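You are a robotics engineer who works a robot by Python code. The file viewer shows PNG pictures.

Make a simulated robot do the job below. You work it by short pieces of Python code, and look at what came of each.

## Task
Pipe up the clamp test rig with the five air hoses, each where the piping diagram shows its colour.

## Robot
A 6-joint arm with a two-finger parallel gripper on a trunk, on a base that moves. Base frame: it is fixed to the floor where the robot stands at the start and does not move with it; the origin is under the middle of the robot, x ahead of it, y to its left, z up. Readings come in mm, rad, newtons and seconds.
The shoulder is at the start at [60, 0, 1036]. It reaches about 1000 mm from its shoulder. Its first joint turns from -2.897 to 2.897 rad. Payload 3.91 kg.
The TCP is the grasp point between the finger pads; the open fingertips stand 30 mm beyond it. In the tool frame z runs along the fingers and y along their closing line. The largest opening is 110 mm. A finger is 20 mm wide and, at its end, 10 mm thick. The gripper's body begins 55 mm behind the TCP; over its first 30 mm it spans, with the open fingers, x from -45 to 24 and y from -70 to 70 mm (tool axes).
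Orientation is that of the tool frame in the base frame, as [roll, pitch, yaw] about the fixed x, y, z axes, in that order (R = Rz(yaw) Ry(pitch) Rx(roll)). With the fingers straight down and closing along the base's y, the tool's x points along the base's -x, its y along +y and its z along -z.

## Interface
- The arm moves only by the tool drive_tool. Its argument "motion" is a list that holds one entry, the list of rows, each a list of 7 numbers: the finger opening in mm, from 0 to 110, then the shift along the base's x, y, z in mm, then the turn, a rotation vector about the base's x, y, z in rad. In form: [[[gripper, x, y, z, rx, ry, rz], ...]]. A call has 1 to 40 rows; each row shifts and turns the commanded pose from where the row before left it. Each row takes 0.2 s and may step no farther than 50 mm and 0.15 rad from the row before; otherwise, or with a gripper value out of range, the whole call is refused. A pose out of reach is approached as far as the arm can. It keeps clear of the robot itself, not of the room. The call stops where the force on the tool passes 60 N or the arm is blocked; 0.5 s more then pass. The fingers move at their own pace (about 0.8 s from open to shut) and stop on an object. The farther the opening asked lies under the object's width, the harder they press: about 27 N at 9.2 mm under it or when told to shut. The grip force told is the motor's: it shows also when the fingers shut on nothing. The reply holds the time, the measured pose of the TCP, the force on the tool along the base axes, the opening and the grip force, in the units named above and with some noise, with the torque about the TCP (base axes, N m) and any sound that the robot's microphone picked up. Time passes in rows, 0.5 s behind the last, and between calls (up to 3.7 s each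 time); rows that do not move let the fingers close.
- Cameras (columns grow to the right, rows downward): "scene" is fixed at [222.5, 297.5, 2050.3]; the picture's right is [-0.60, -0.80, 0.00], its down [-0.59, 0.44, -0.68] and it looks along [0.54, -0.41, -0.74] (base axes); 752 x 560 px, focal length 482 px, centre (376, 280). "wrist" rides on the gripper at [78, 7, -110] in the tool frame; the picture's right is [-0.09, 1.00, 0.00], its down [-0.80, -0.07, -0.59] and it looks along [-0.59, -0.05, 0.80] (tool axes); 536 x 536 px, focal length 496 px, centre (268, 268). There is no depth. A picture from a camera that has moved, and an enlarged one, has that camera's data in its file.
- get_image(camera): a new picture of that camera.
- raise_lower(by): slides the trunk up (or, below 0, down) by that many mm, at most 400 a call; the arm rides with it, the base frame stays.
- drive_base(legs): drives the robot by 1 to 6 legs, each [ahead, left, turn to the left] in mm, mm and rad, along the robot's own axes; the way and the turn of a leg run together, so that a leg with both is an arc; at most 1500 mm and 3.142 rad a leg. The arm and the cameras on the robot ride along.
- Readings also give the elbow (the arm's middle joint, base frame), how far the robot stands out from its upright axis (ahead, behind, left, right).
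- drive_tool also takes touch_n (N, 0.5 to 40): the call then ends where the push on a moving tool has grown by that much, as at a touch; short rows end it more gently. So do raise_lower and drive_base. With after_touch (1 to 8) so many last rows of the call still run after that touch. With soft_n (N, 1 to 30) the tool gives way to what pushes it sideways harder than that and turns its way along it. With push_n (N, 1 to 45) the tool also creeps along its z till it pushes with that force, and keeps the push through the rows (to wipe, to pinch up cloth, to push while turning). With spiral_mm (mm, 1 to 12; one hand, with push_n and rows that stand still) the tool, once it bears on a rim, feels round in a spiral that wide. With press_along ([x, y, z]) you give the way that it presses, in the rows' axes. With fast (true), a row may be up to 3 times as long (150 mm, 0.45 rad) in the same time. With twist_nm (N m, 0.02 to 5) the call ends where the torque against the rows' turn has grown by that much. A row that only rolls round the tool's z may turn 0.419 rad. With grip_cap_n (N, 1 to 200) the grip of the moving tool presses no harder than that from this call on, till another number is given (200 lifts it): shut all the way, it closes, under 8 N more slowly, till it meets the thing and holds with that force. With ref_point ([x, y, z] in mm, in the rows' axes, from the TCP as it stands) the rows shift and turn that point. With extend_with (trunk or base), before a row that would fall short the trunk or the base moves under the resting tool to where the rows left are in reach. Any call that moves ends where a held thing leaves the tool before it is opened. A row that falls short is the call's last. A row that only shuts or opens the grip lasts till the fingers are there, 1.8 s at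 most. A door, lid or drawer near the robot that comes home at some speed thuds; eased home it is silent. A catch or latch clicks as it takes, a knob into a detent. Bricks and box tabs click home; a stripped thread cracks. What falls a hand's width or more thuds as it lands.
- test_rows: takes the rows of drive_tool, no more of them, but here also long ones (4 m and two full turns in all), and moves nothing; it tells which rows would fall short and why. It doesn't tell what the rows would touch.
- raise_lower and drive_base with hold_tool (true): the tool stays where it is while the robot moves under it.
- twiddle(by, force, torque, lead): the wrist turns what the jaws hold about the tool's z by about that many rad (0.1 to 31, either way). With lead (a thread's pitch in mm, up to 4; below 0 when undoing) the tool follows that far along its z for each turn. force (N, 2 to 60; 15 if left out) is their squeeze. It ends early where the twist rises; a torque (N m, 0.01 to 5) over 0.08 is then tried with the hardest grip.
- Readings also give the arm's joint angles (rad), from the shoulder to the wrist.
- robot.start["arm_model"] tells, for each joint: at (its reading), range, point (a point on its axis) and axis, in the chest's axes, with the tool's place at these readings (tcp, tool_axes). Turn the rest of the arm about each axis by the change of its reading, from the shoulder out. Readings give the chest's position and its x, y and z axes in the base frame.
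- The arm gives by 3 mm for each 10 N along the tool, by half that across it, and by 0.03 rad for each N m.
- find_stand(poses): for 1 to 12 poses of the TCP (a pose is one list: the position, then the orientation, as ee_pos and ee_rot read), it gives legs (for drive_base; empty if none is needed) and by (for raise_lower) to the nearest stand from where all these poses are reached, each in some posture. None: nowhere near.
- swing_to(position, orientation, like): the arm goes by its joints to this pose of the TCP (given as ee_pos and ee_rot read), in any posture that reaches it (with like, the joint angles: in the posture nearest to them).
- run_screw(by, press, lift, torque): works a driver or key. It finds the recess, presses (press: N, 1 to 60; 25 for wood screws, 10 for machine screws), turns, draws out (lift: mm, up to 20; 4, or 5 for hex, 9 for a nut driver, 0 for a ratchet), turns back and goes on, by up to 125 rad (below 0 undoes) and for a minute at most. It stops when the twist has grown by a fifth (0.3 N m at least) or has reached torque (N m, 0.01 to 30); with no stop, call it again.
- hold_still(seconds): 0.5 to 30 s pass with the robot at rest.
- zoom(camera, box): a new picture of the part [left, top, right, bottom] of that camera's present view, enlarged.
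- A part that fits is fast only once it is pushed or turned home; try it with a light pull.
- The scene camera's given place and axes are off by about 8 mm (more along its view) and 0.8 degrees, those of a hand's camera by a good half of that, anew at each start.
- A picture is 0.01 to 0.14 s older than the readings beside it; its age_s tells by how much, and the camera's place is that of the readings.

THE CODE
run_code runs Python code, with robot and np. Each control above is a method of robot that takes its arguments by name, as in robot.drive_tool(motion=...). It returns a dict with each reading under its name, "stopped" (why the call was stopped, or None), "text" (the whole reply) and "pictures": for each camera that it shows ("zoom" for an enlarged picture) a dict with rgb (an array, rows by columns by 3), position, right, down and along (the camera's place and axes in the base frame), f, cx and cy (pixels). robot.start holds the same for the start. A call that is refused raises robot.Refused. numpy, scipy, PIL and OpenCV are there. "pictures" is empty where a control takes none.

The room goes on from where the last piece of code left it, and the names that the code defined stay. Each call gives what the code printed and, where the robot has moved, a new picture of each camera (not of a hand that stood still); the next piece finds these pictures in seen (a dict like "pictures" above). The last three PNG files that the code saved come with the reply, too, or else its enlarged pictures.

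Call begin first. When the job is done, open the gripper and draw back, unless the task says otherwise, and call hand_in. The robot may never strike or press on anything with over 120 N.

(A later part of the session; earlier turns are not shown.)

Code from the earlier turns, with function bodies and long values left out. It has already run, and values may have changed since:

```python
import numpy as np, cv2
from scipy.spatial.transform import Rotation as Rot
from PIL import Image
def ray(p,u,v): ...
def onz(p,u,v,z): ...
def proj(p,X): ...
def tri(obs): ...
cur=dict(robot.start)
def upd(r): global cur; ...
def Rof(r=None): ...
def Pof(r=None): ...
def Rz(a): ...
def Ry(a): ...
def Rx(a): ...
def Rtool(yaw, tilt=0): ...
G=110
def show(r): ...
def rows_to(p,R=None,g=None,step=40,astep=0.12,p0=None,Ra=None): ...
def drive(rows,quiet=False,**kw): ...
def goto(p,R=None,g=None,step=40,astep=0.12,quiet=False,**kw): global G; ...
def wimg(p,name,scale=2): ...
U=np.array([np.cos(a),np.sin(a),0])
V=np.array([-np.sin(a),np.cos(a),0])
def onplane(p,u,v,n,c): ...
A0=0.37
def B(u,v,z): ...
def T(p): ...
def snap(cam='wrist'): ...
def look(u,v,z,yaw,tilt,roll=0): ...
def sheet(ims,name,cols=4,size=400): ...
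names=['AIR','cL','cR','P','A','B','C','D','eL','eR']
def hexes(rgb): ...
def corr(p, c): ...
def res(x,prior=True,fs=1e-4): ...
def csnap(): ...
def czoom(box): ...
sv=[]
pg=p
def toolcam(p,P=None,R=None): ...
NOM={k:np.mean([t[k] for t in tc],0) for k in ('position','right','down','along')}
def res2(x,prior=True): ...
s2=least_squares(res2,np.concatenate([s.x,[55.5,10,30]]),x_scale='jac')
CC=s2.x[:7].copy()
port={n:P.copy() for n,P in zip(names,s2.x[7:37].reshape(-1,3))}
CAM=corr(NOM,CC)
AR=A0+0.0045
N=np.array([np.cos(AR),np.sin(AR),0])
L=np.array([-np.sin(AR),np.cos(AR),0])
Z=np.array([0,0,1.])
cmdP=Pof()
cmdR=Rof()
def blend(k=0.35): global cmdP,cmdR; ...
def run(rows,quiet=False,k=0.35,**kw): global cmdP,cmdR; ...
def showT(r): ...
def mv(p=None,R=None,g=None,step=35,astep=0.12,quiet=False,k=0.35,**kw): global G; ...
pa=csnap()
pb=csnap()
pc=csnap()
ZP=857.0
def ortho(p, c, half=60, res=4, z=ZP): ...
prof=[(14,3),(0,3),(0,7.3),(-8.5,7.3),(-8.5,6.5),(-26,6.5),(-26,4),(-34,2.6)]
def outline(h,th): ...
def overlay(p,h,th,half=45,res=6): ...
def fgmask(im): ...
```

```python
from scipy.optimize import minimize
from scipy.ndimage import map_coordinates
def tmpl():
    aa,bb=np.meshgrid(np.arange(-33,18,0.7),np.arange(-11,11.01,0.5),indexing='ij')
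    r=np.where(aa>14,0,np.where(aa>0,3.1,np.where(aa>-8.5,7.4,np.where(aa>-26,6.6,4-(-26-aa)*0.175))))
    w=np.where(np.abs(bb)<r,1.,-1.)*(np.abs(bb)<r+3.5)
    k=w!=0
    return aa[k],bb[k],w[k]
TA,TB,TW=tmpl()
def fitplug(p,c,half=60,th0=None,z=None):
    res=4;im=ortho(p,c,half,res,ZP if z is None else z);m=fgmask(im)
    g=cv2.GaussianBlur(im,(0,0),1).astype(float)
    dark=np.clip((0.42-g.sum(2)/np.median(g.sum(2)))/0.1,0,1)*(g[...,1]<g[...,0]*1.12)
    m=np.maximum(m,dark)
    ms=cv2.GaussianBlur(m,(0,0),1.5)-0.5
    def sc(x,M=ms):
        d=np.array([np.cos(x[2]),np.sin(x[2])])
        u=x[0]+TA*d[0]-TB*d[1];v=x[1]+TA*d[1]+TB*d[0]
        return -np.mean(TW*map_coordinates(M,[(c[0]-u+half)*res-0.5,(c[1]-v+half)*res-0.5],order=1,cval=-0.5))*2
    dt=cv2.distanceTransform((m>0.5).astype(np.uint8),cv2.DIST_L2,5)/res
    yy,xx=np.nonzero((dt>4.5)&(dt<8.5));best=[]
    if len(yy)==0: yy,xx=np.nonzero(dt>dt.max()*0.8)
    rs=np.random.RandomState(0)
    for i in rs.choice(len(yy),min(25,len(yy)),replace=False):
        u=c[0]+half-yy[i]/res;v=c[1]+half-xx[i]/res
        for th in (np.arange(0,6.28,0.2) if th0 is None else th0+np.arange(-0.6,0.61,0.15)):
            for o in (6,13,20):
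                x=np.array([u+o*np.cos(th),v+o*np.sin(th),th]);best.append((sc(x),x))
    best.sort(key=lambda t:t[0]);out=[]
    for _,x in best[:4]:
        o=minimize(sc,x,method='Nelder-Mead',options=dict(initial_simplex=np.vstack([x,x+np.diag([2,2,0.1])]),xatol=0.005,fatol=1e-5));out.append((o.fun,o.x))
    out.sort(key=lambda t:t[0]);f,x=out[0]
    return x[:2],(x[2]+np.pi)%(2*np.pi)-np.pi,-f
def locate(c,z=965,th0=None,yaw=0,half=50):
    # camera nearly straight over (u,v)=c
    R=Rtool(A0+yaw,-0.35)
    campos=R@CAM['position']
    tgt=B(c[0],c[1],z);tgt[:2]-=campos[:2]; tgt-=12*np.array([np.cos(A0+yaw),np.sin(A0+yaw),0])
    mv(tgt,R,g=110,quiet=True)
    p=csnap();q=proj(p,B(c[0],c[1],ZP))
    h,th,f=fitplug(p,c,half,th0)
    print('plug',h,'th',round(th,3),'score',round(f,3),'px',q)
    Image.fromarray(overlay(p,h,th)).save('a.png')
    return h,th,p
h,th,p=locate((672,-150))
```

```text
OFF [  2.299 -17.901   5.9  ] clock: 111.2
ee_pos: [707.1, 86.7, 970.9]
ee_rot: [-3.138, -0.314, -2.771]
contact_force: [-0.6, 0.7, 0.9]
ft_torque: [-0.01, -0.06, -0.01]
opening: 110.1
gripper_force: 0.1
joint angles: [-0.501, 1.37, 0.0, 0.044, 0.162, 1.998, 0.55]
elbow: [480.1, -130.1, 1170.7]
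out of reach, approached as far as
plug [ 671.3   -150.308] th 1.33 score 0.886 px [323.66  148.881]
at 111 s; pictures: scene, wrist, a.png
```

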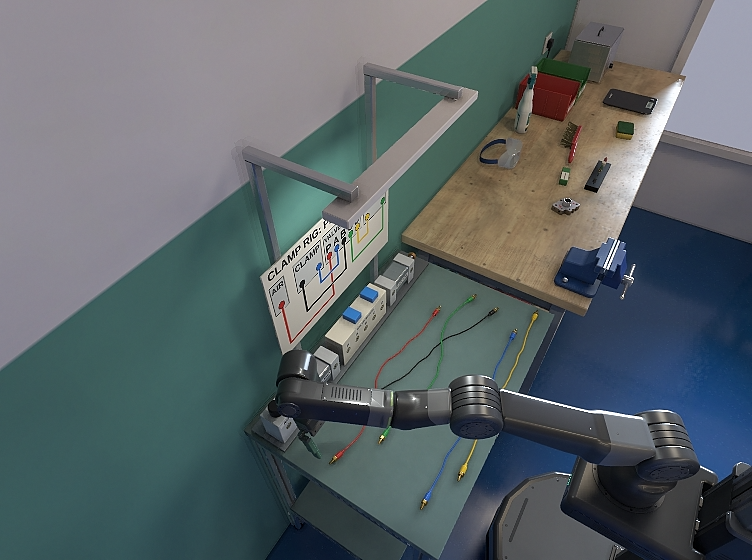

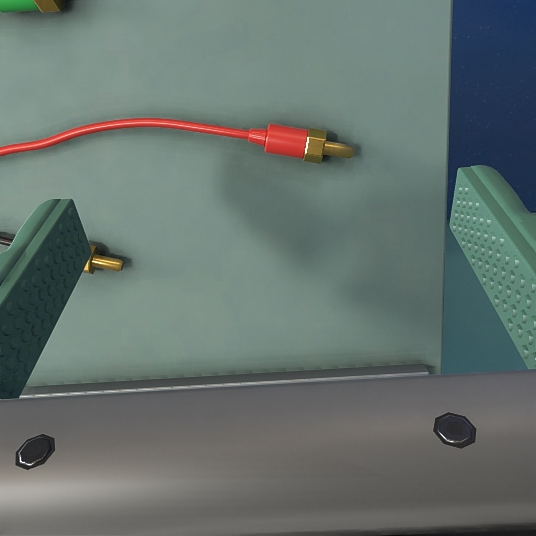

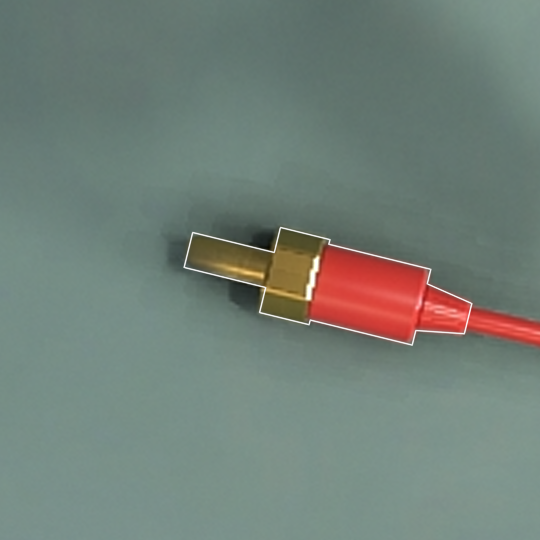

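```python
mv(B(600,-250,1000),Rtool(A0,0.2))
print('table front edge',T(onz(sv[4],22,47,850)),T(onz(sv[4],440,2,850)),T(onz(sv[3],0,52,850)),'right edge',T(onz(sv[4],100,392,850)))
print(T([*cur['robot x, y, heading'][:2],0]))
r=upd(robot.drive_base(legs=[[30,35,0]]));print(r['text']);cmdP=Pof();cmdR=Rof()
TILT=0.2
for n in ('AIR','eR','B'):
    tgt=port[n]-N*15+Z*25
    t=robot.test_rows(motion=[rows_to(tgt,Rtool(AR,TILT),110,60,0.15,cmdP,cmdR)]);print(n,t['text'])
```

```text
t 112.6 uvz [ 599.047 -250.797  998.3  ] F [-0.301  0.331 -0.3  ] Tq [ 0.011  0.028 -0.04 ] open 110.1 gf 0.1 stop None []
table front edge [ 350.304 -887.797  850.   ] [ 348.809 -666.22   850.   ] [ 351.802 -394.759  850.   ] right edge [ 565.23  -887.308  850.   ]
[ -21.945 -491.849    0.   ]
clock: 113.9
ee_pos: [664.9, 25.5, 997.7]
ee_rot: [3.141, 0.2, -2.773]
contact_force: [-0.1, -0.6, 0.5]
ft_torque: [-0.01, 0.01, -0.03]
opening: 110.1
gripper_force: 0.0
joint angles: [-0.548, 0.745, 0.0, 1.251, -0.126, 0.974, 0.611]
elbow: [384.7, -199.3, 1388.0]
trunk travel left (down, up): [-452.0, 88.0]
robot x, y, heading: [174.3, -420.9, 0.371]
stands out: [651.0, 280.0, 351.0, 280.0]
chest position: [174.9, -423.3, 1036.5]
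chest axes: [[0.9319, 0.3626, -0.0014], [-0.3626, 0.9319, -0.0011], [0.0009, 0.0015, 1.0]]
AIR every row is in reach
eR every row is in reach
B every row is in reach
at 114 s; pictures: scene, wrist
```

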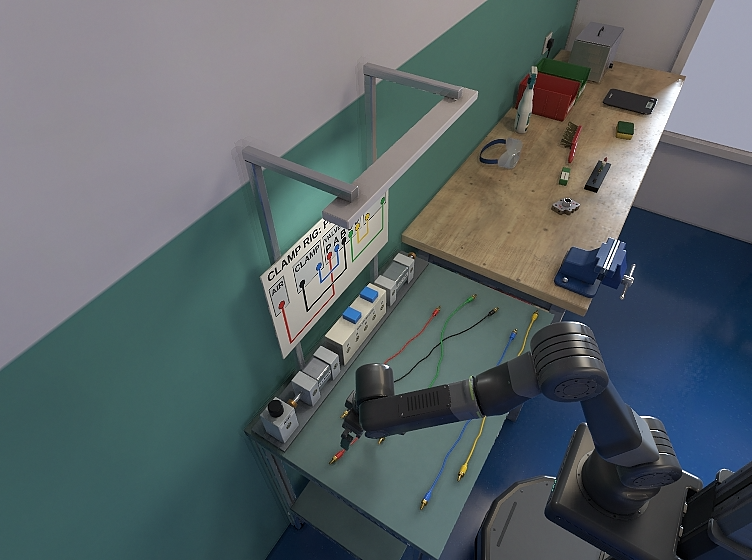

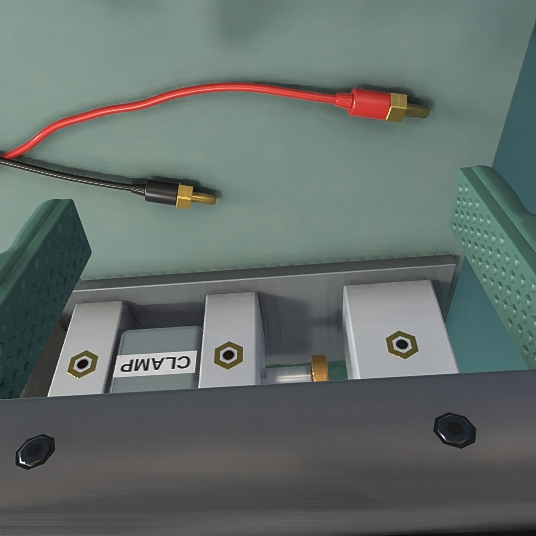

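```python
p=csnap()
def portres(p):
    out={}
    for x,y,a in hexes(p['rgb']):
        d={n:np.linalg.norm(proj(p,port[n])-[x,y]) for n in names};n=min(d,key=d.get)
        if d[n]<15: out[n]=T(onplane(p,x,y,N,port[n]@N)-port[n])
    return out
print(portres(p))
GA=18.;GZ=26.
def graspose(h,th,z=ZP):
    R=Rtool(A0+th,TILT);d=np.array([np.cos(A0+th),np.sin(A0+th),0])
    return B(h[0],h[1],z)-GA*d-GZ*R[:,2],R
def ring(c,d,r,n=24):
    a=np.cross(d,[0,0,1.]);a/=np.linalg.norm(a);b=np.cross(d,a);t=np.linspace(0,2*np.pi,n,endpoint=False)
    return c+r*(np.outer(np.cos(t),a)+np.outer(np.sin(t),b))
def drawplug(p,H,d,im=None,col=(255,255,255)):
    im=p['rgb'].copy() if im is None else im
    for a0,a1,r in [(14,0,3),(0,-8.5,7.2),(-8.5,-26,6.5)]:
        pts=np.array([proj(p,X) for X in np.vstack([ring(H+d*a0,d,r),ring(H+d*a1,d,r)])])-0.5
        hull=cv2.convexHull(np.round(pts*16).astype(np.int32))
        cv2.polylines(im,[hull],True,col,1,cv2.LINE_AA,4)
    return im
def pregrasp(h,th,g=36,up=22):
    P,R=graspose(h,th)
    mv(P+Z*max(70,up),R,g=g,quiet=True)
    mv(P+Z*up,R,quiet=True);mv(P+Z*up,R)
    H=B(h[0],h[1],ZP);d=np.array([np.cos(A0+th),np.sin(A0+th),0])
    q=proj(csnap(),H-8*d);z=czoom([q[0]-80,q[1]-80,q[0]+80,q[1]+80])
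    Image.fromarray(drawplug(z,H,d)).save('a.png');return z
z=pregrasp(h,th)
```

```text
{'cR': array([ 0.008, -1.667, -1.821]), 'cL': array([ 0.002, -0.477, -0.784]), 'AIR': array([ 0.   , -0.1  , -0.688])}
t 117.9 uvz [ 664.217 -171.819  902.7  ] F [ 0.036  0.093 -0.1  ] Tq [ 0.    0.   -0.05] open 36.3 gf 0.0 stop None []
at 118 s; pictures: scene, wrist, a.png
```

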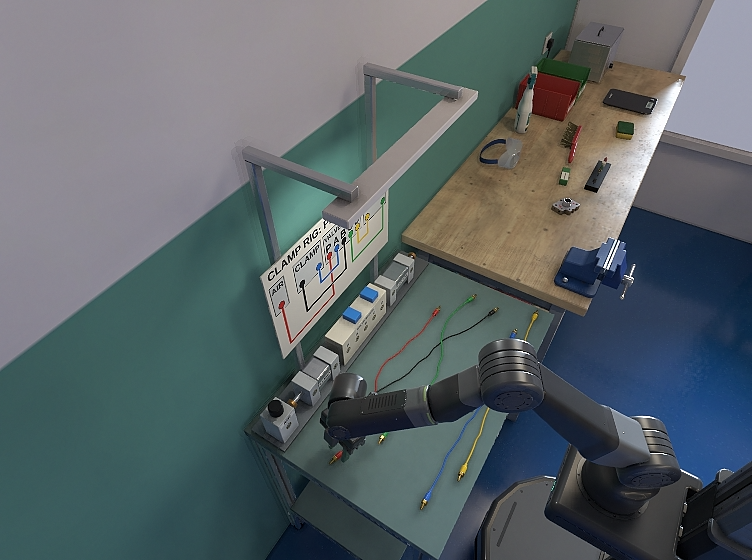

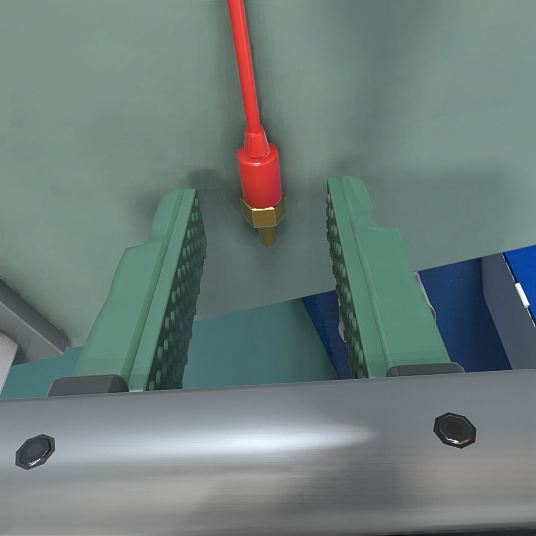

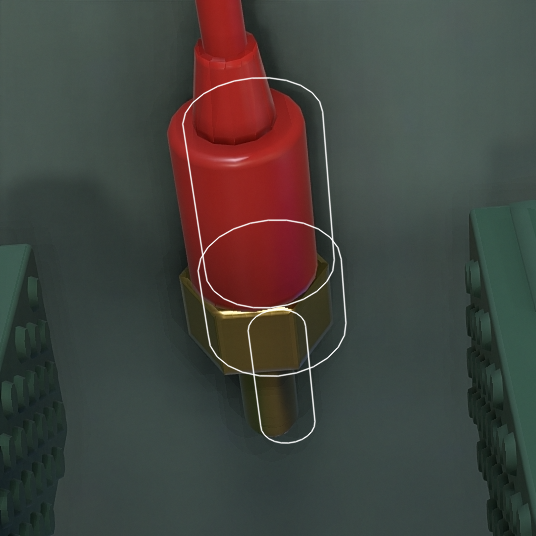

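```python
def grasp(h,th,dy=0,lift=25):
    global G
    P,R=graspose(h,th);P=P+R[:,1]*dy
    mv(P+Z*6,R,quiet=True)
    r=mv(P-Z*4,R,step=2,touch_n=2.5)
    zt=Pof()[2]
    print('touch z - planned',zt-P[2])
    run([[G,0,0,0.7,0,0,0]],quiet=True,k=0)
    G=0
    r=run([[0,0,0,0,0,0,0]]*2)
    pz=Pof()[2]
    r=mv(cmdP+Z*lift,None,step=10)
    return r
r=grasp(h,th,-1.3)
def heldpred():
    # hex front point & direction in the tool frame
    d=np.array([-np.cos(TILT),0,np.sin(TILT)])
    return np.array([0,0,GZ])+GA*d,d
def tzoom(box):
    z=robot.zoom(camera='wrist',box=[int(b) for b in box])['pictures']['zoom']
    q=dict(CAM);q.update(f=z['f'],cx=z['cx'],cy=z['cy'],rgb=z['rgb']);return q,corr(z,CC)
Ht,dt=heldpred()
zt,zw=tzoom([195,170,335,310])
Image.fromarray(drawplug(zt,Ht,dt)).save('a.png')
```

```text
t 120.2 uvz [ 666.818 -173.685  882.3  ] F [-0.057  0.129 -0.2  ] Tq [-0.011 -0.028  0.01 ] open 36.2 gf 0.1 stop stopped in row 5: the force on the tool changed by as much as was asked; the commanded pose now lies on the row's line, as far along as the tool got []
touch z - planned -0.18173102387231665
t 121.8 uvz [ 666.71  -173.965  882.5  ] F [-0.051 -0.409  0.5  ] Tq [0.011 0.028 0.01 ] open 11.9 gf 26.8 stop None []
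t 122.9 uvz [ 667.082 -174.11   906.3  ] F [ 0.523 -0.31  -0.9  ] Tq [ 0.032 -0.002  0.   ] open 11.9 gf 26.6 stop None []
at 123 s; pictures: scene, wrist, a.png
```

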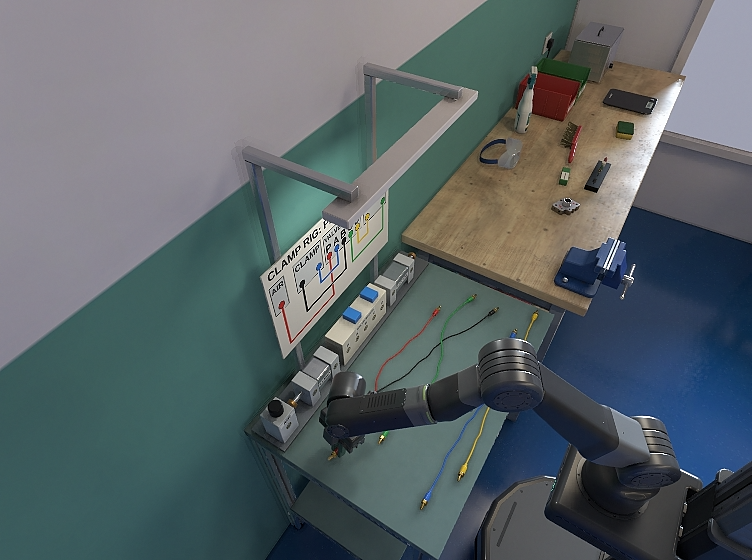

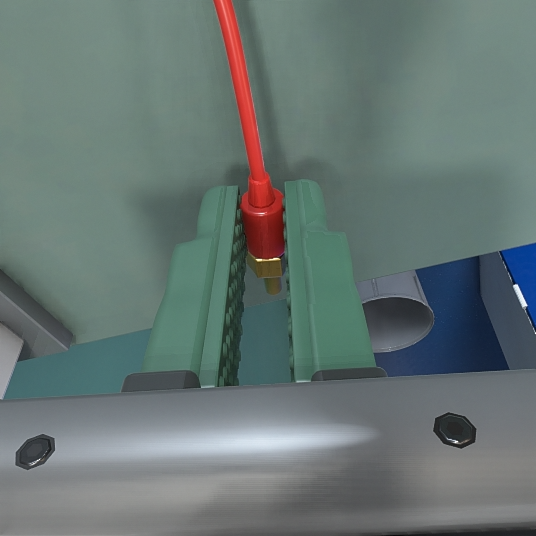

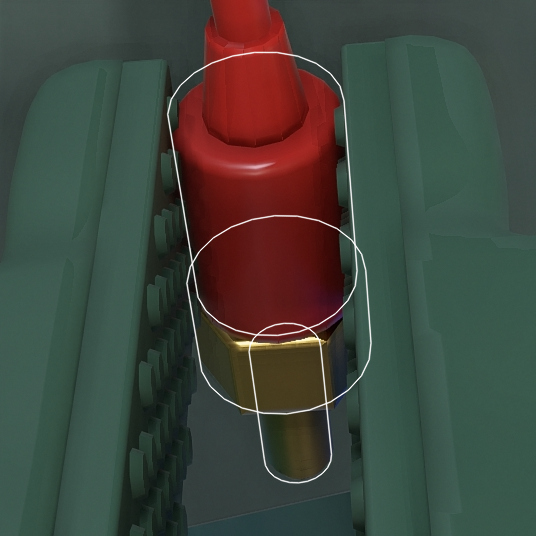

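```python
RI=Rtool(AR,TILT)
def inspose(n,gap,off=np.zeros(3)):
    # TCP pose with the stem tip 'gap' mm before the face
    tip=Ht+14*dt
    return port[n]+off-N*gap-RI@tip
P=inspose('AIR',12)
mv(inspose('AIR',60),RI,step=20,astep=0.1)
mv(P,RI,step=15);mv(P,RI)
def check(n):
    zt,zw=tzoom([205,215,345,355])
    im=drawplug(zt,Ht,dt)
    for r_ in (3.5,10):
        pts=np.array([proj(zw,X) for X in ring(port[n],N,r_)])-0.5
        cv2.polylines(im,[np.round(pts*16).astype(np.int32)],True,(0,255,255),1,cv2.LINE_AA,4)
    Image.fromarray(np.hstack([zt['rgb'],im])).save('a.png');return zt,zw
zt,zw=check('AIR')
```

```text
t 126.2 uvz [ 703.902 -145.273  937.3  ] F [-0.051 -0.409 -0.3  ] Tq [0.014 0.037 0.   ] open 11.9 gf 26.8 stop None []
t 127.4 uvz [ 751.844 -146.385  936.2  ] F [-0.207  0.295 -0.3  ] Tq [-0.002  0.022  0.01 ] open 11.9 gf 27.3 stop None []
t 128.0 uvz [ 752.232 -146.214  937.7  ] F [-0.202 -0.244  0.8  ] Tq [-0.021  0.029  0.04 ] open 11.9 gf 27.8 stop None []
at 128 s; pictures: scene, wrist, a.png
```

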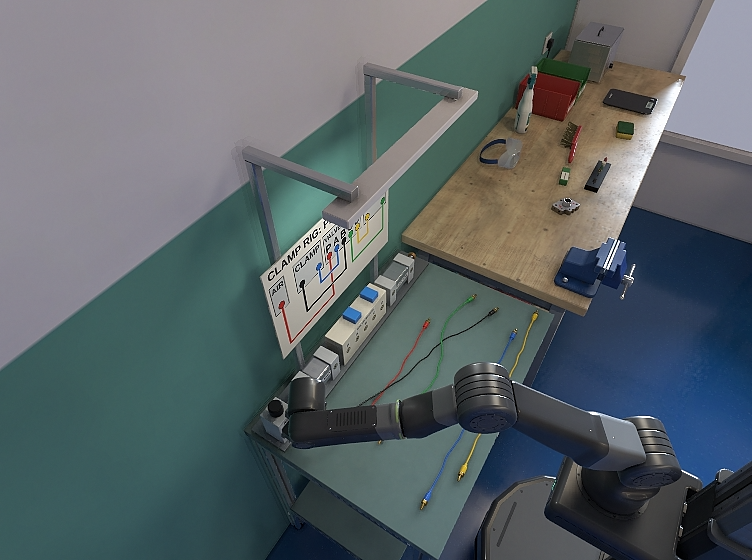

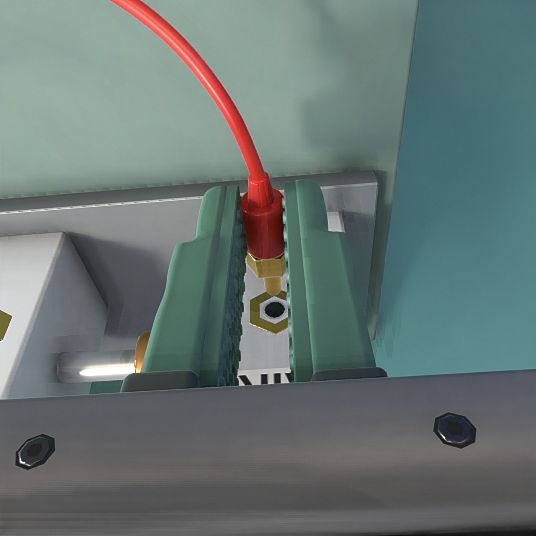

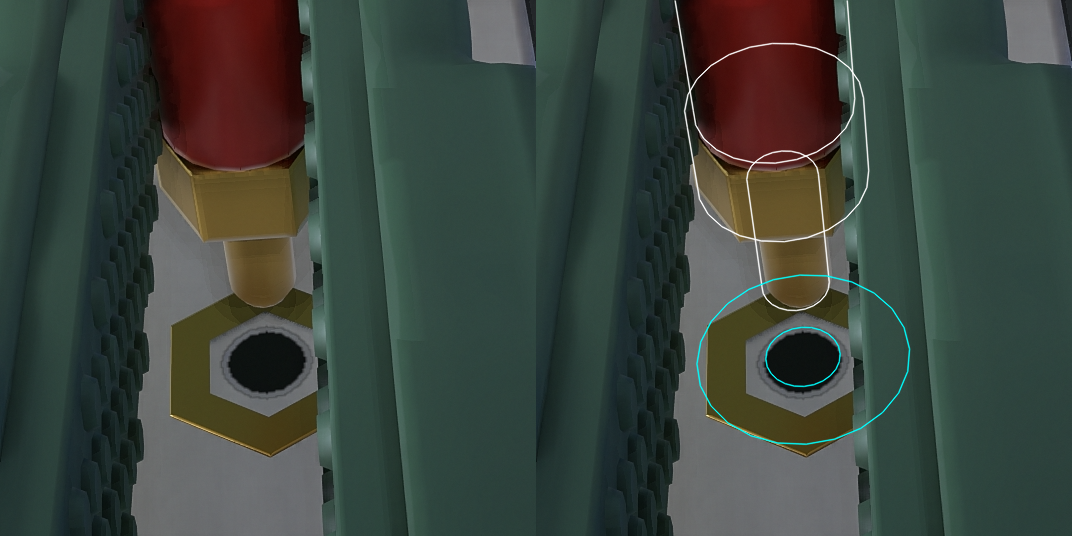

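```python
def holeerr(n,zt,zw):
    q=proj(zw,port[n]);g=cv2.GaussianBlur(zt['rgb'],(0,0),1.5).astype(float).mean(2)
    x0,y0=int(q[0]),int(q[1]);w=70
    sub=g[max(0,y0-w):y0+w,max(0,x0-w):x0+w]
    lo=np.percentile(sub,3);hi=np.percentile(sub,80)
    m=(g<lo+0.3*(hi-lo)).astype(np.uint8)
    m=cv2.morphologyEx(m,cv2.MORPH_OPEN,np.ones((9,9),np.uint8))
    k,lab,st,ce=cv2.connectedComponentsWithStats(m)
    c=[(np.linalg.norm(ce[i]-q),i) for i in range(1,k) if 1800<st[i,4]<6000]
    if not c or min(c)[0]>45: print('no hole');return None
    i=min(c)[1];px=ce[i]+0.5
    o,d=ray(zt,*px);o=cmdP+cmdR@o;d=cmdR@d
    X=o+d*((port[n]-o)@N)/(d@N)
    tip=cmdP+cmdR@(Ht+14*dt);gap=(port[n]-tip)@N
    e=X-(tip+gap*N)
    print('hole px',px,'area',st[i,4],'gap',round(gap,1),'err L,Z',round(e@L,2),round(e[2],2))
    return e
e=holeerr('AIR',zt,zw)
mv(cmdP+e+N*7,None,k=0)
zt,zw=check('AIR');e=holeerr('AIR',zt,zw)
r=mv(cmdP+N*12,None,step=1.5,touch_n=6,k=0)
def gapnow(n): return (port[n]-(Pof()+cmdR@(Ht+14*dt)))@N
print('gap',gapnow('AIR'))
zt,zw=check('AIR')
```

```text
hole px [266.962 362.541] area 3354 gap 11.8 err L,Z -0.21 -0.3
t 128.6 uvz [ 758.911 -145.586  936.5  ] F [-0.377 -1.248  0.4  ] Tq [ 0.006 -0.013 -0.04 ] open 11.9 gf 27.2 stop None []
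hole px [259.856 326.693] area 2982 gap 4.8 err L,Z -0.37 0.99
t 130.7 uvz [ 768.02  -146.438  937.   ] F [-5.75  -2.382  0.6  ] Tq [-0.074  0.114 -0.07 ] open 11.9 gf 27.2 stop None []
gap -4.48342406772036
at 131 s; pictures: scene, wrist, a.png
```

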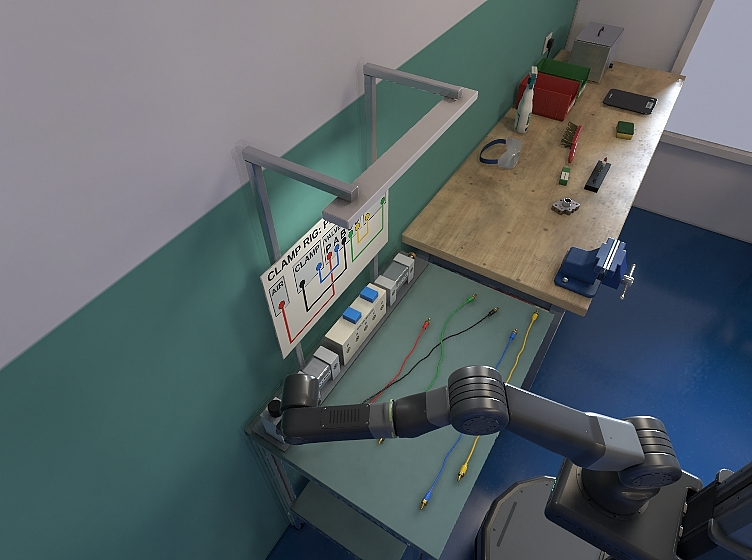

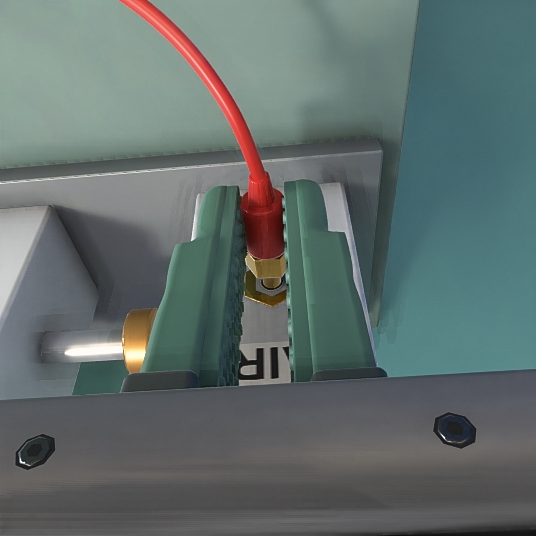

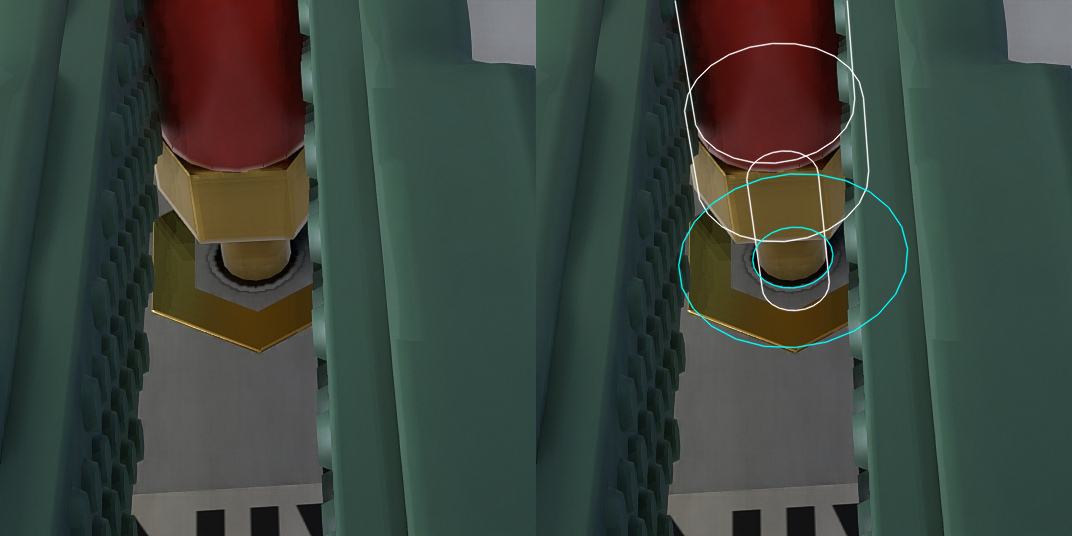

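```python
mv(cmdP-L*0.4,None,k=0,quiet=True)
for i in range(9):
    r=run([[0,*(N*1.5),0,0,0],[0,0,0,0,0,0,0],[0,0,0,0,0,0,0]],k=0)
    print('  gap',round(gapnow('AIR'),1),'cmd',round((port['AIR']-(cmdP+cmdR@(Ht+14*dt)))@N,1))
    if -np.array(r['contact_force'])@N>22: break
print(r['text'])
zt,zw=check('AIR')
```

```text
t 131.7 uvz [ 768.713 -145.205  937.3  ] F [-3.933 -2.121 -0.5  ] Tq [-0.025  0.074 -0.05 ] open 11.9 gf 27.1 stop None []
  gap -5.2 cmd -8.7
OFF [-4.962 -0.013  0.657] clock: 132.5
ee_pos: [769.6, 142.8, 937.3]
ee_rot: [3.141, 0.197, -2.77]
contact_force: [-6.1, -3.8, 2.8]
mean force: [-5.36, -4.22, 3.11]
ft_torque: [-0.05, 0.02, -0.06]
opening: 11.9
gripper_force: 26.4
joint angles: [-0.529, 1.187, 0.0, 0.56, -0.105, 1.223, 0.555]
elbow: [468.1, -104.7, 1243.5]
j
t 132.5 uvz [ 769.158 -145.163  937.3  ] F [-7.061 -1.337  2.8  ] Tq [-0.039  0.037 -0.06 ] open 11.9 gf 26.4 stop None []
  gap -5.5 cmd -5.5
t 133.2 uvz [ 771.949 -145.709  937.5  ] F [-7.91  -1.866  2.   ] Tq [-0.062  0.088 -0.06 ] open 11.9 gf 27.0 stop None []
  gap -8.3 cmd -7.0
t 133.9 uvz [ 772.147 -146.859  936.6  ] F [-11.166  -3.07    2.3  ] Tq [-0.062  0.228 -0.1  ] open 11.9 gf 27.6 stop None []
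  gap -8.5 cmd -8.5
t 134.6 uvz [ 772.685 -146.853  936.6  ] F [-13.268  -2.684   1.5  ] Tq [-0.059  0.291 -0.13 ] open 11.9 gf 27.0 stop None []
  gap -9.1 cmd -10.0
t 135.3 uvz [ 776.299 -146.109  937.6  ] F [-10.203  -2.8     0.9  ] Tq [-0.056  0.215 -0.06 ] open 11.9 gf 26.6 stop None ['heard: snap']
  gap -12.7 cmd -11.5
t 136.0 uvz [ 777.288 -146.6    936.6  ] F [-11.348  -1.605   0.9  ] Tq [-0.086  0.248 -0.09 ] open 11.9 gf 27.3 stop None []
  gap -13.7 cmd -13.0
t 136.7 uvz [ 777.418 -146.543  936.7  ] F [-13.575  -1.814   2.9  ] Tq [-0.089  0.324 -0.05 ] open 11.9 gf 26.7 stop None []
  gap -13.8 cmd -14.5
t 137.4 uvz [ 777.547 -146.486  936.8  ] F [-17.163  -1.387   3.6  ] Tq [-0.061  0.367 -0.07 ] open 11.9 gf 26.9 stop None []
  gap -13.9 cmd -16.0
clock: 137.4
ee_pos: [777.9, 144.6, 936.8]
ee_rot: [-3.141, 0.185, -2.77]
contact_force: [-15.5, -7.5, 3.6]
mean force: [-14.68, -8.07, 3.19]
ft_torque: [-0.19, 0.32, -0.07]
opening: 11.9
gripper_force: 26.9
joint angles: [-0.522, 1.216, 0.0, 0.496, -0.096, 1.271, 0.543]
elbow: [472.3, -103.2, 1232.4]
joints allow a turn about the tool's z of: [2.443, -3.491]
trunk travel left (down, up): [-452.0, 88.0]
robot x, y, heading: [174.3, -420.8, 0.371]
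stands out: [801.0, 280.0, 420.0, 280.0]
chest position: [174.8, -422.5, 1036.8]
chest axes: [[0.9319, 0.3626, 0.0001], [-0.3626, 0.9319, -0.0009], [-0.0004, 0.0008, 1.0]]
at 137 s; pictures: scene, wrist, a.png
```

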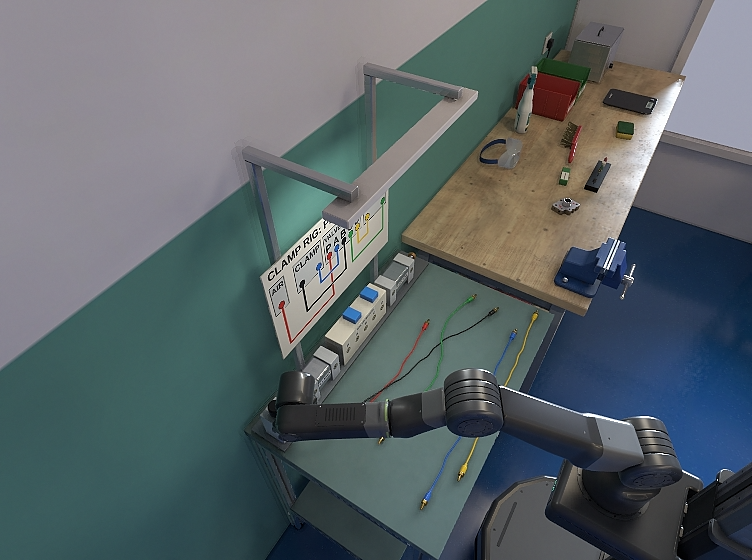

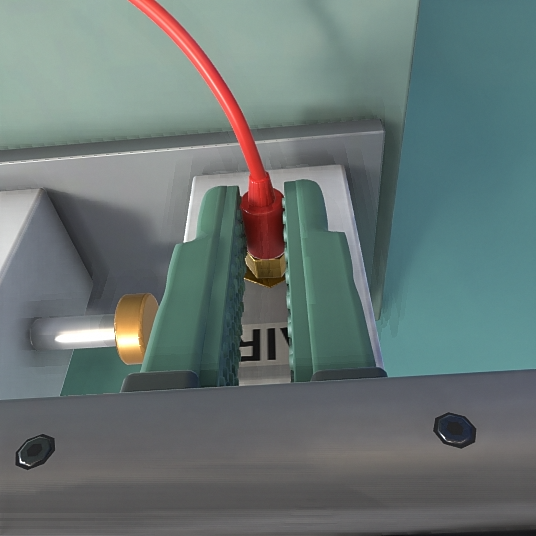

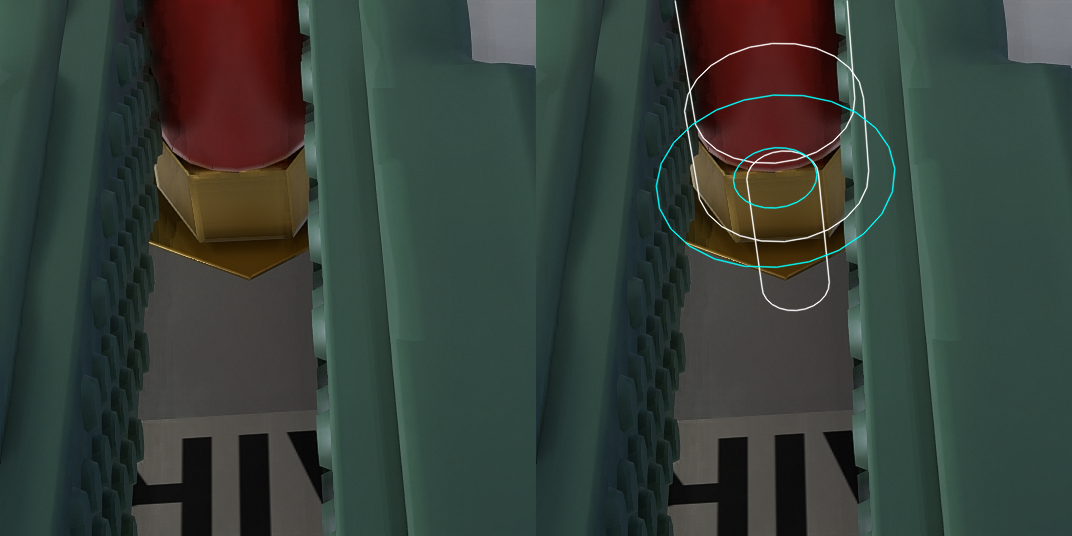

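```python
import re
def mforce(r):
    f=r.get('mean force',r['contact_force']);f=np.array(f);return np.array([f@N,f@L,f[2]])
def raw(d,still=2,**kw):
    global cmdP
    rows=[[G,*map(float,d),0,0,0]]+[[G,0,0,0,0,0,0]]*still
    r=upd(robot.drive_tool(motion=[rows],**kw));cmdP=cmdP+d
    return r
def heard(r): return [l for l in r['text'].split('\n') if 'heard' in l]
def pulltest(n,lim=3.0):
    r=raw(np.zeros(3));f=mforce(r)
    for i in range(14):
        st=max(0.7,min(3,(lim-f[0])*0.22))
        r=raw(-N*st);f=mforce(r)
        print('  pull F',f,'gap',round(gapnow(n),1),heard(r))
        if f[0]>lim or gapnow(n)>-9: break
    ok=f[0]>lim and gapnow(n)<-11
    r=raw(N*f[0]*0.33);print('  relaxed',mforce(r),round(gapnow(n),1),'HOLDS' if ok else 'NOT HOLDING')
    return ok
pulltest('AIR')
```

```text
pull F [-11.98   -1.502   2.4  ] gap -13.9 []
  pull F [-3.321  0.489  2.21 ] gap -13.5 []
  pull F [1.492 0.488 2.65 ] gap -13.3 []
  pull F [6.558 0.42  0.9  ] gap -13.2 []
  relaxed [ 0.604 -1.688  1.34 ] -13.3 HOLDS
at 142 s; pictures: scene, wrist
```

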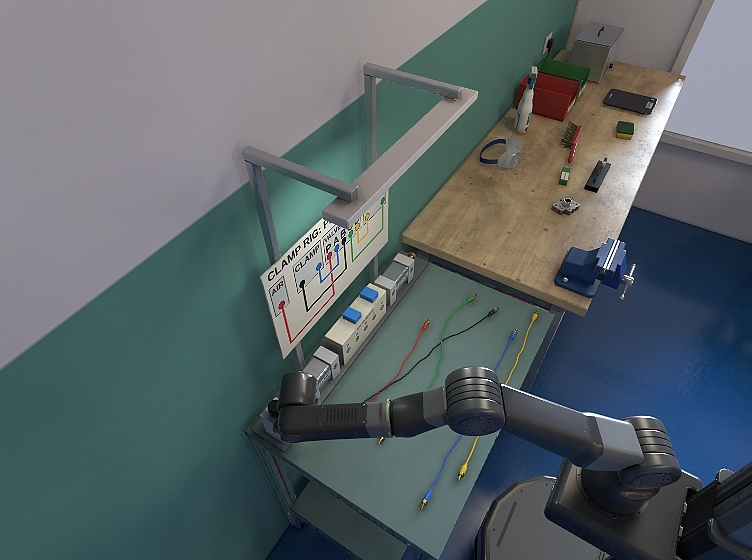

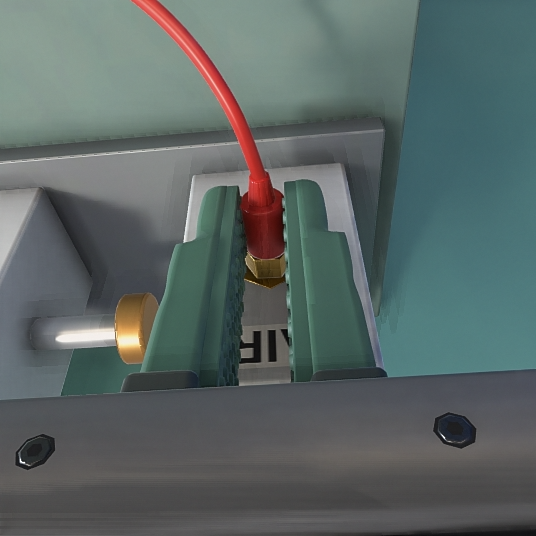

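```python
def release():
    global G,cmdP,cmdR
    r=raw(N*1.5);r=raw(-N*1.0,0)
    G=26
    run([[G,0,0,0,0,0,0]]*2,quiet=True)
    cmdP=Pof();cmdR=Rof()
    mv(cmdP-cmdR[:,2]*30,None,step=10,quiet=True)
    mv(cmdP-N*50+Z*25,None,step=25)
release()
def locate(c,z=965,th0=None,yaw=0,half=50,tilt=-0.15,back=35):
    R=Rtool(A0+yaw,tilt)
    campos=R@CAM['position']
    tgt=B(c[0],c[1],z);tgt[:2]-=campos[:2]; tgt-=back*np.array([np.cos(A0+yaw),np.sin(A0+yaw),0])
    if T(tgt)[0]>715: tgt-=U*(T(tgt)[0]-715)
    mv(tgt,R,g=110,quiet=True)
    p=csnap();q=proj(p,B(c[0],c[1],ZP))
    h,th,f=fitplug(p,c,half,th0)
    print('plug',h,'th',round(th,3),'score',round(f,3),'px',q)
    Image.fromarray(overlay(p,h,th)).save('a.png')
    return h,th,p
mv(B(680,-200,1000),None,quiet=True)
h,th,p=locate((715,-268))
```

```text
t 146.5 uvz [ 722.092 -146.215  990.7  ] F [-0.244  0.202  0.6  ] Tq [-0.039 -0.017 -0.01 ] open 25.5 gf 0.0 stop None []
plug [ 716.286 -265.28 ] th 1.134 score 0.7 px [290.216 155.536]
at 149 s; pictures: scene, wrist, a.png
```

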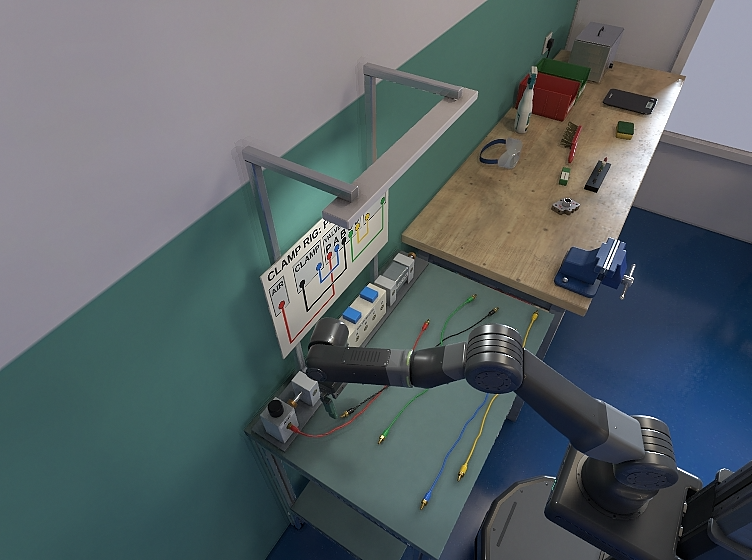

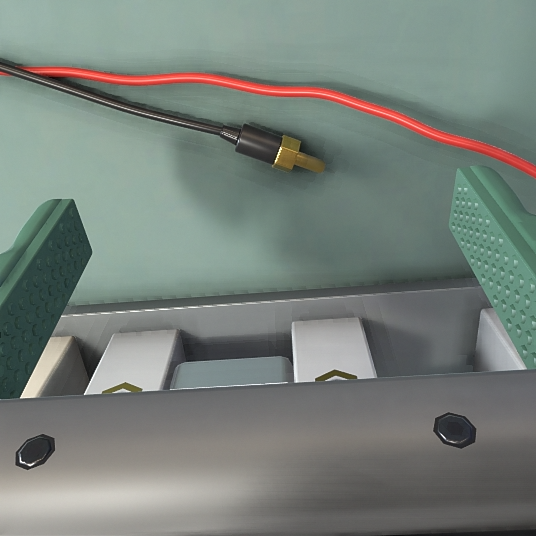

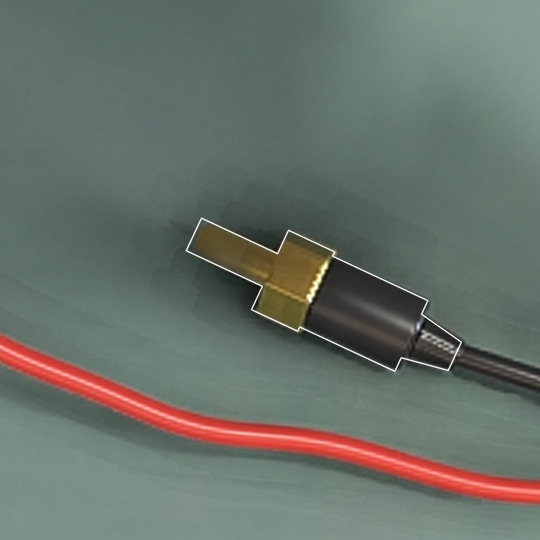

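```python
def pregrasp(h,th,g=36,up=18,dy=0,high=90):
    P,R=graspose(h,th);P=P+R[:,1]*dy
    mv(P+Z*high,R,g=g,quiet=True)
    mv(P+Z*up,R,step=25,quiet=True);mv(P+Z*up,R)
    H=B(h[0],h[1],ZP);d=np.array([np.cos(A0+th),np.sin(A0+th),0])
    q=proj(csnap(),H-8*d);z=czoom([q[0]-80,q[1]-80,q[0]+80,q[1]+80])
    Image.fromarray(drawplug(z,H,d)).save('a.png');return z
mv(B(690,-285,975),None,g=24,quiet=True)
z=pregrasp(h,th,g=24,dy=-3)
```

```text
t 153.4 uvz [ 709.104 -288.657  897.1  ] F [-0.124 -0.596  0.   ] Tq [-0.032  0.002 -0.02 ] open 23.7 gf 0.0 stop None []
at 153 s; pictures: scene, wrist, a.png
```

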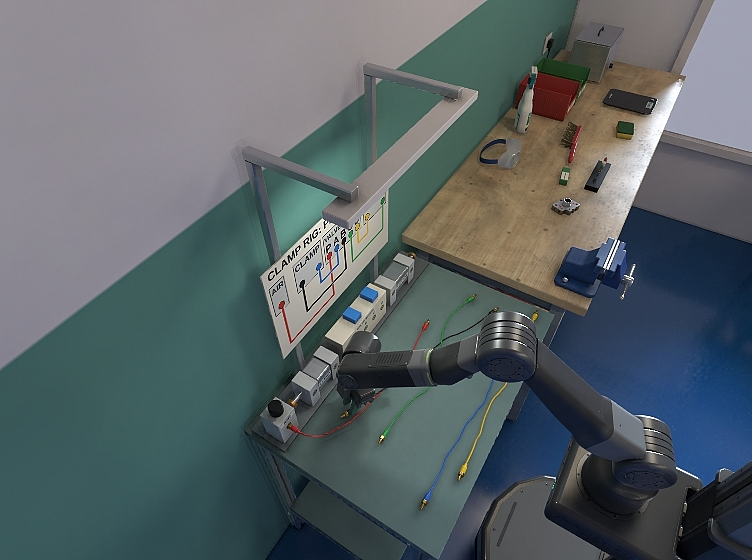

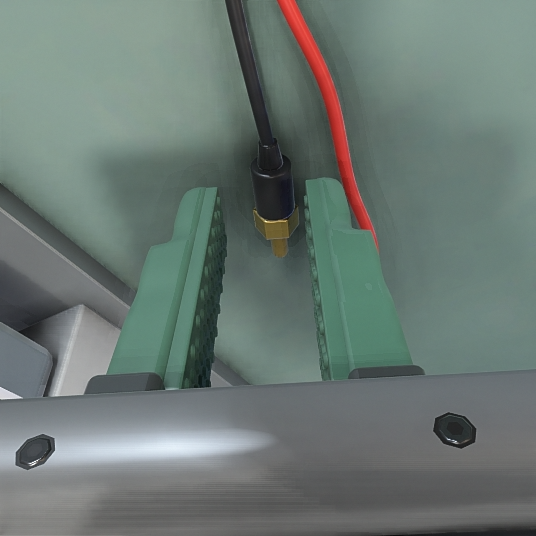

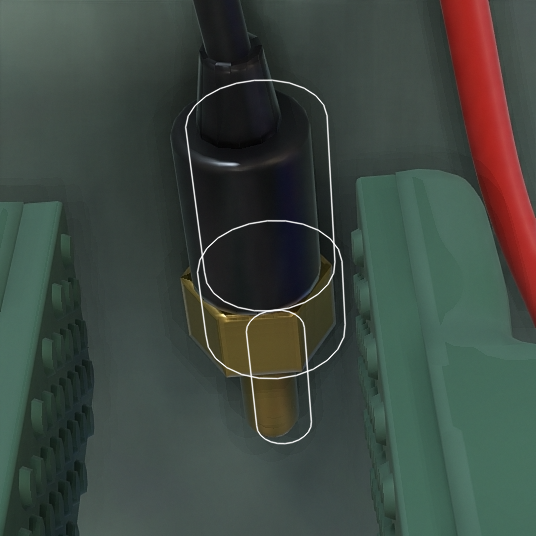

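```python
r=grasp(h,th,-3.8)
zt0,zw=tzoom([195,170,335,310]);im0=drawplug(zt0,Ht,dt)
def approach(n,via=50):
    mv(inspose(n,via),RI,step=20,astep=0.1,quiet=True)
    mv(inspose(n,13),RI,step=15,quiet=True);mv(inspose(n,13),RI,quiet=True);mv(inspose(n,13),RI)
    zt,zw=check(n);return holeerr(n,zt,zw)
e=approach('cL',45)
Image.fromarray(im0).save('b.png')
```

```text
t 156.0 uvz [ 708.87  -287.601  881.4  ] F [-0.415  0.59   1.4  ] Tq [-0.037  0.014  0.02 ] open 23.7 gf 0.1 stop stopped in row 6: the force on the tool changed by as much as was asked; the commanded pose now lies on the row's line, as far along as the tool got []
touch z - planned -1.081731023872294
t 157.5 uvz [ 708.16  -287.219  883.1  ] F [0.16  0.689 0.4  ] Tq [0.011 0.028 0.03 ] open 11.6 gf 26.6 stop None []
t 158.5 uvz [ 708.897 -288.362  906.2  ] F [-0.093  0.036  0.8  ] Tq [-0.041  0.005  0.03 ] open 11.6 gf 27.3 stop None []
t 163.0 uvz [ 748.388 -254.019  938.1  ] F [-0.921 -0.715 -0.1  ] Tq [ 0.009 -0.004  0.   ] open 11.6 gf 26.6 stop None []
hole px [270.882 378.679] area 3273 gap 13.6 err L,Z -0.0 0.23
at 163 s; pictures: scene, wrist, a.png, b.png
```

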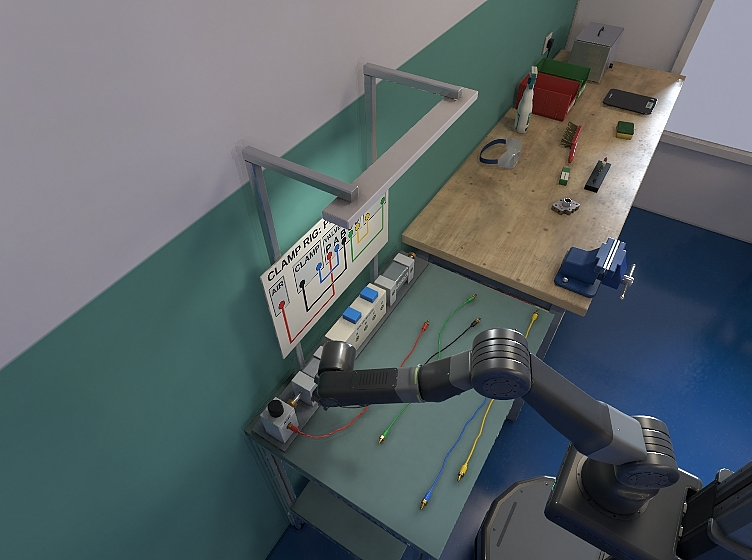

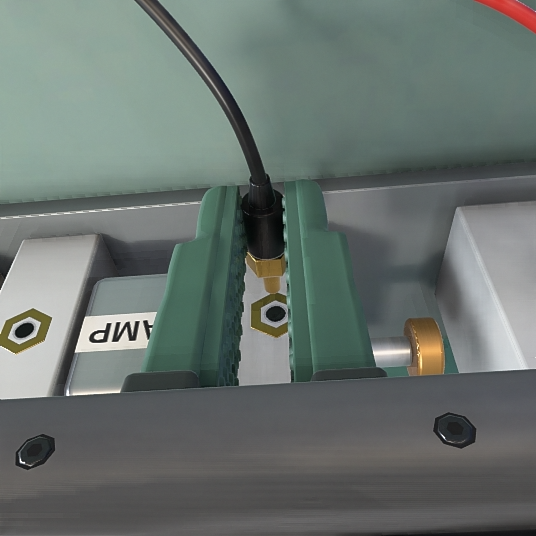

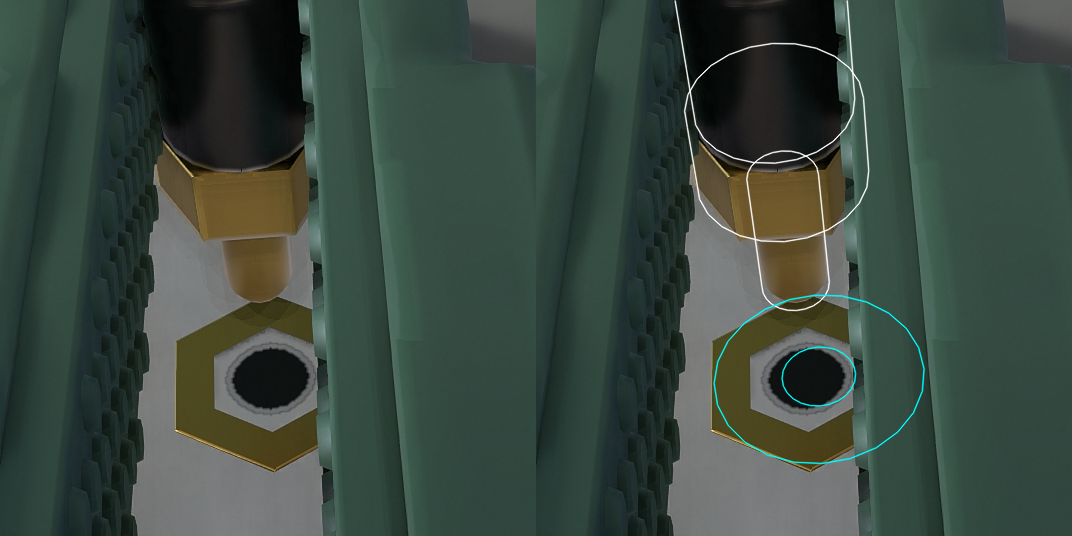

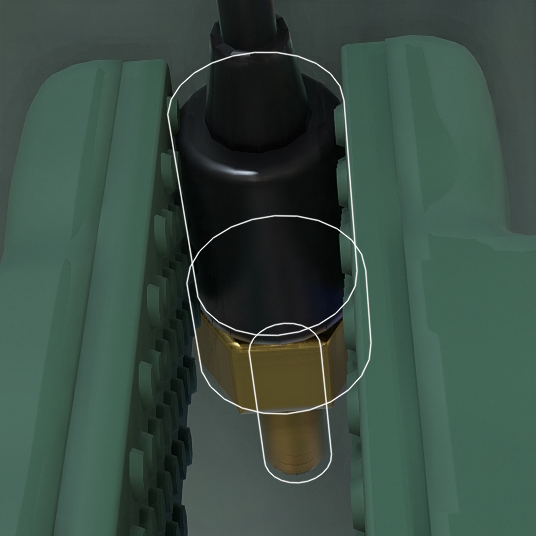

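```python
def insert(n,e,extra=np.zeros(3)):
    global cmdP
    tip=cmdP+cmdR@(Ht+14*dt);gap=(port[n]-tip)@N
    r=raw(e+extra+N*(gap-3));f0=mforce(r);print('start F',f0,'gap',round(gapnow(n),1))
    snap_=False
    for i in range(22):
        f=mforce(r)-f0
        lat=np.clip(f[1:]*0.08,-0.3,0.3)*(np.abs(f[1:])>1.5)
        r=raw(N*(2.0 if -f[0]<12 else 1.3)+L*lat[0]+Z*lat[1]);f=mforce(r)-f0;g=gapnow(n);hd=heard(r)
        print('  F',np.round(f,1),'gap',round(g,1),hd)
        snap_|=any('snap' in x or 'click' in x for x in hd)
        if r['stopped']: print(r['stopped']);return False
        if -f[0]>7 and g>-2.5: print('BLOCKED at face');raw(-N*6);return False
        if snap_ and -f[0]>16.5: return True
        if -f[0]>26: print('high force');return False
    return False
ok=insert('cL',e,Z*0.5)
if ok: ok=pulltest('cL')
zt,zw=check('cL')
```

```text
start F [ 0.374 -0.061 -0.03 ] gap 2.9
  F [-0.4 -0.  -0.1] gap 0.0 []
  F [-0.5  0.1 -0.6] gap -1.1 []
  F [-2.5 -0.9  1.9] gap -3.0 []
  F [-4.7 -1.9  1.4] gap -4.3 []
  F [-3.4 -0.7  0.6] gap -7.5 []
  F [-5.7 -1.4  1.1] gap -8.0 []
  F [-9.  -1.   1.2] gap -8.3 []
  F [-12.6   0.1   1.4] gap -10.3 []
  F [-10.7  -0.3   1.5] gap -11.8 []
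  F [-10.6  -0.6   1.5] gap -13.5 ['heard: snap']
  F [-14.6  -1.1   1.8] gap -14.0 []
  F [-18.4   0.1   2.2] gap -14.0 []
  pull F [-11.505  -0.84    1.74 ] gap -13.9 []
  pull F [-3.768 -0.346  1.13 ] gap -13.8 []
  pull F [ 2.043  0.852 -1.96 ] gap -13.6 []
  pull F [ 5.716  0.3   -2.88 ] gap -14.7 []
  relaxed [ 0.813 -0.857 -2.47 ] -14.8 HOLDS
at 176 s; pictures: scene, wrist, a.png
```

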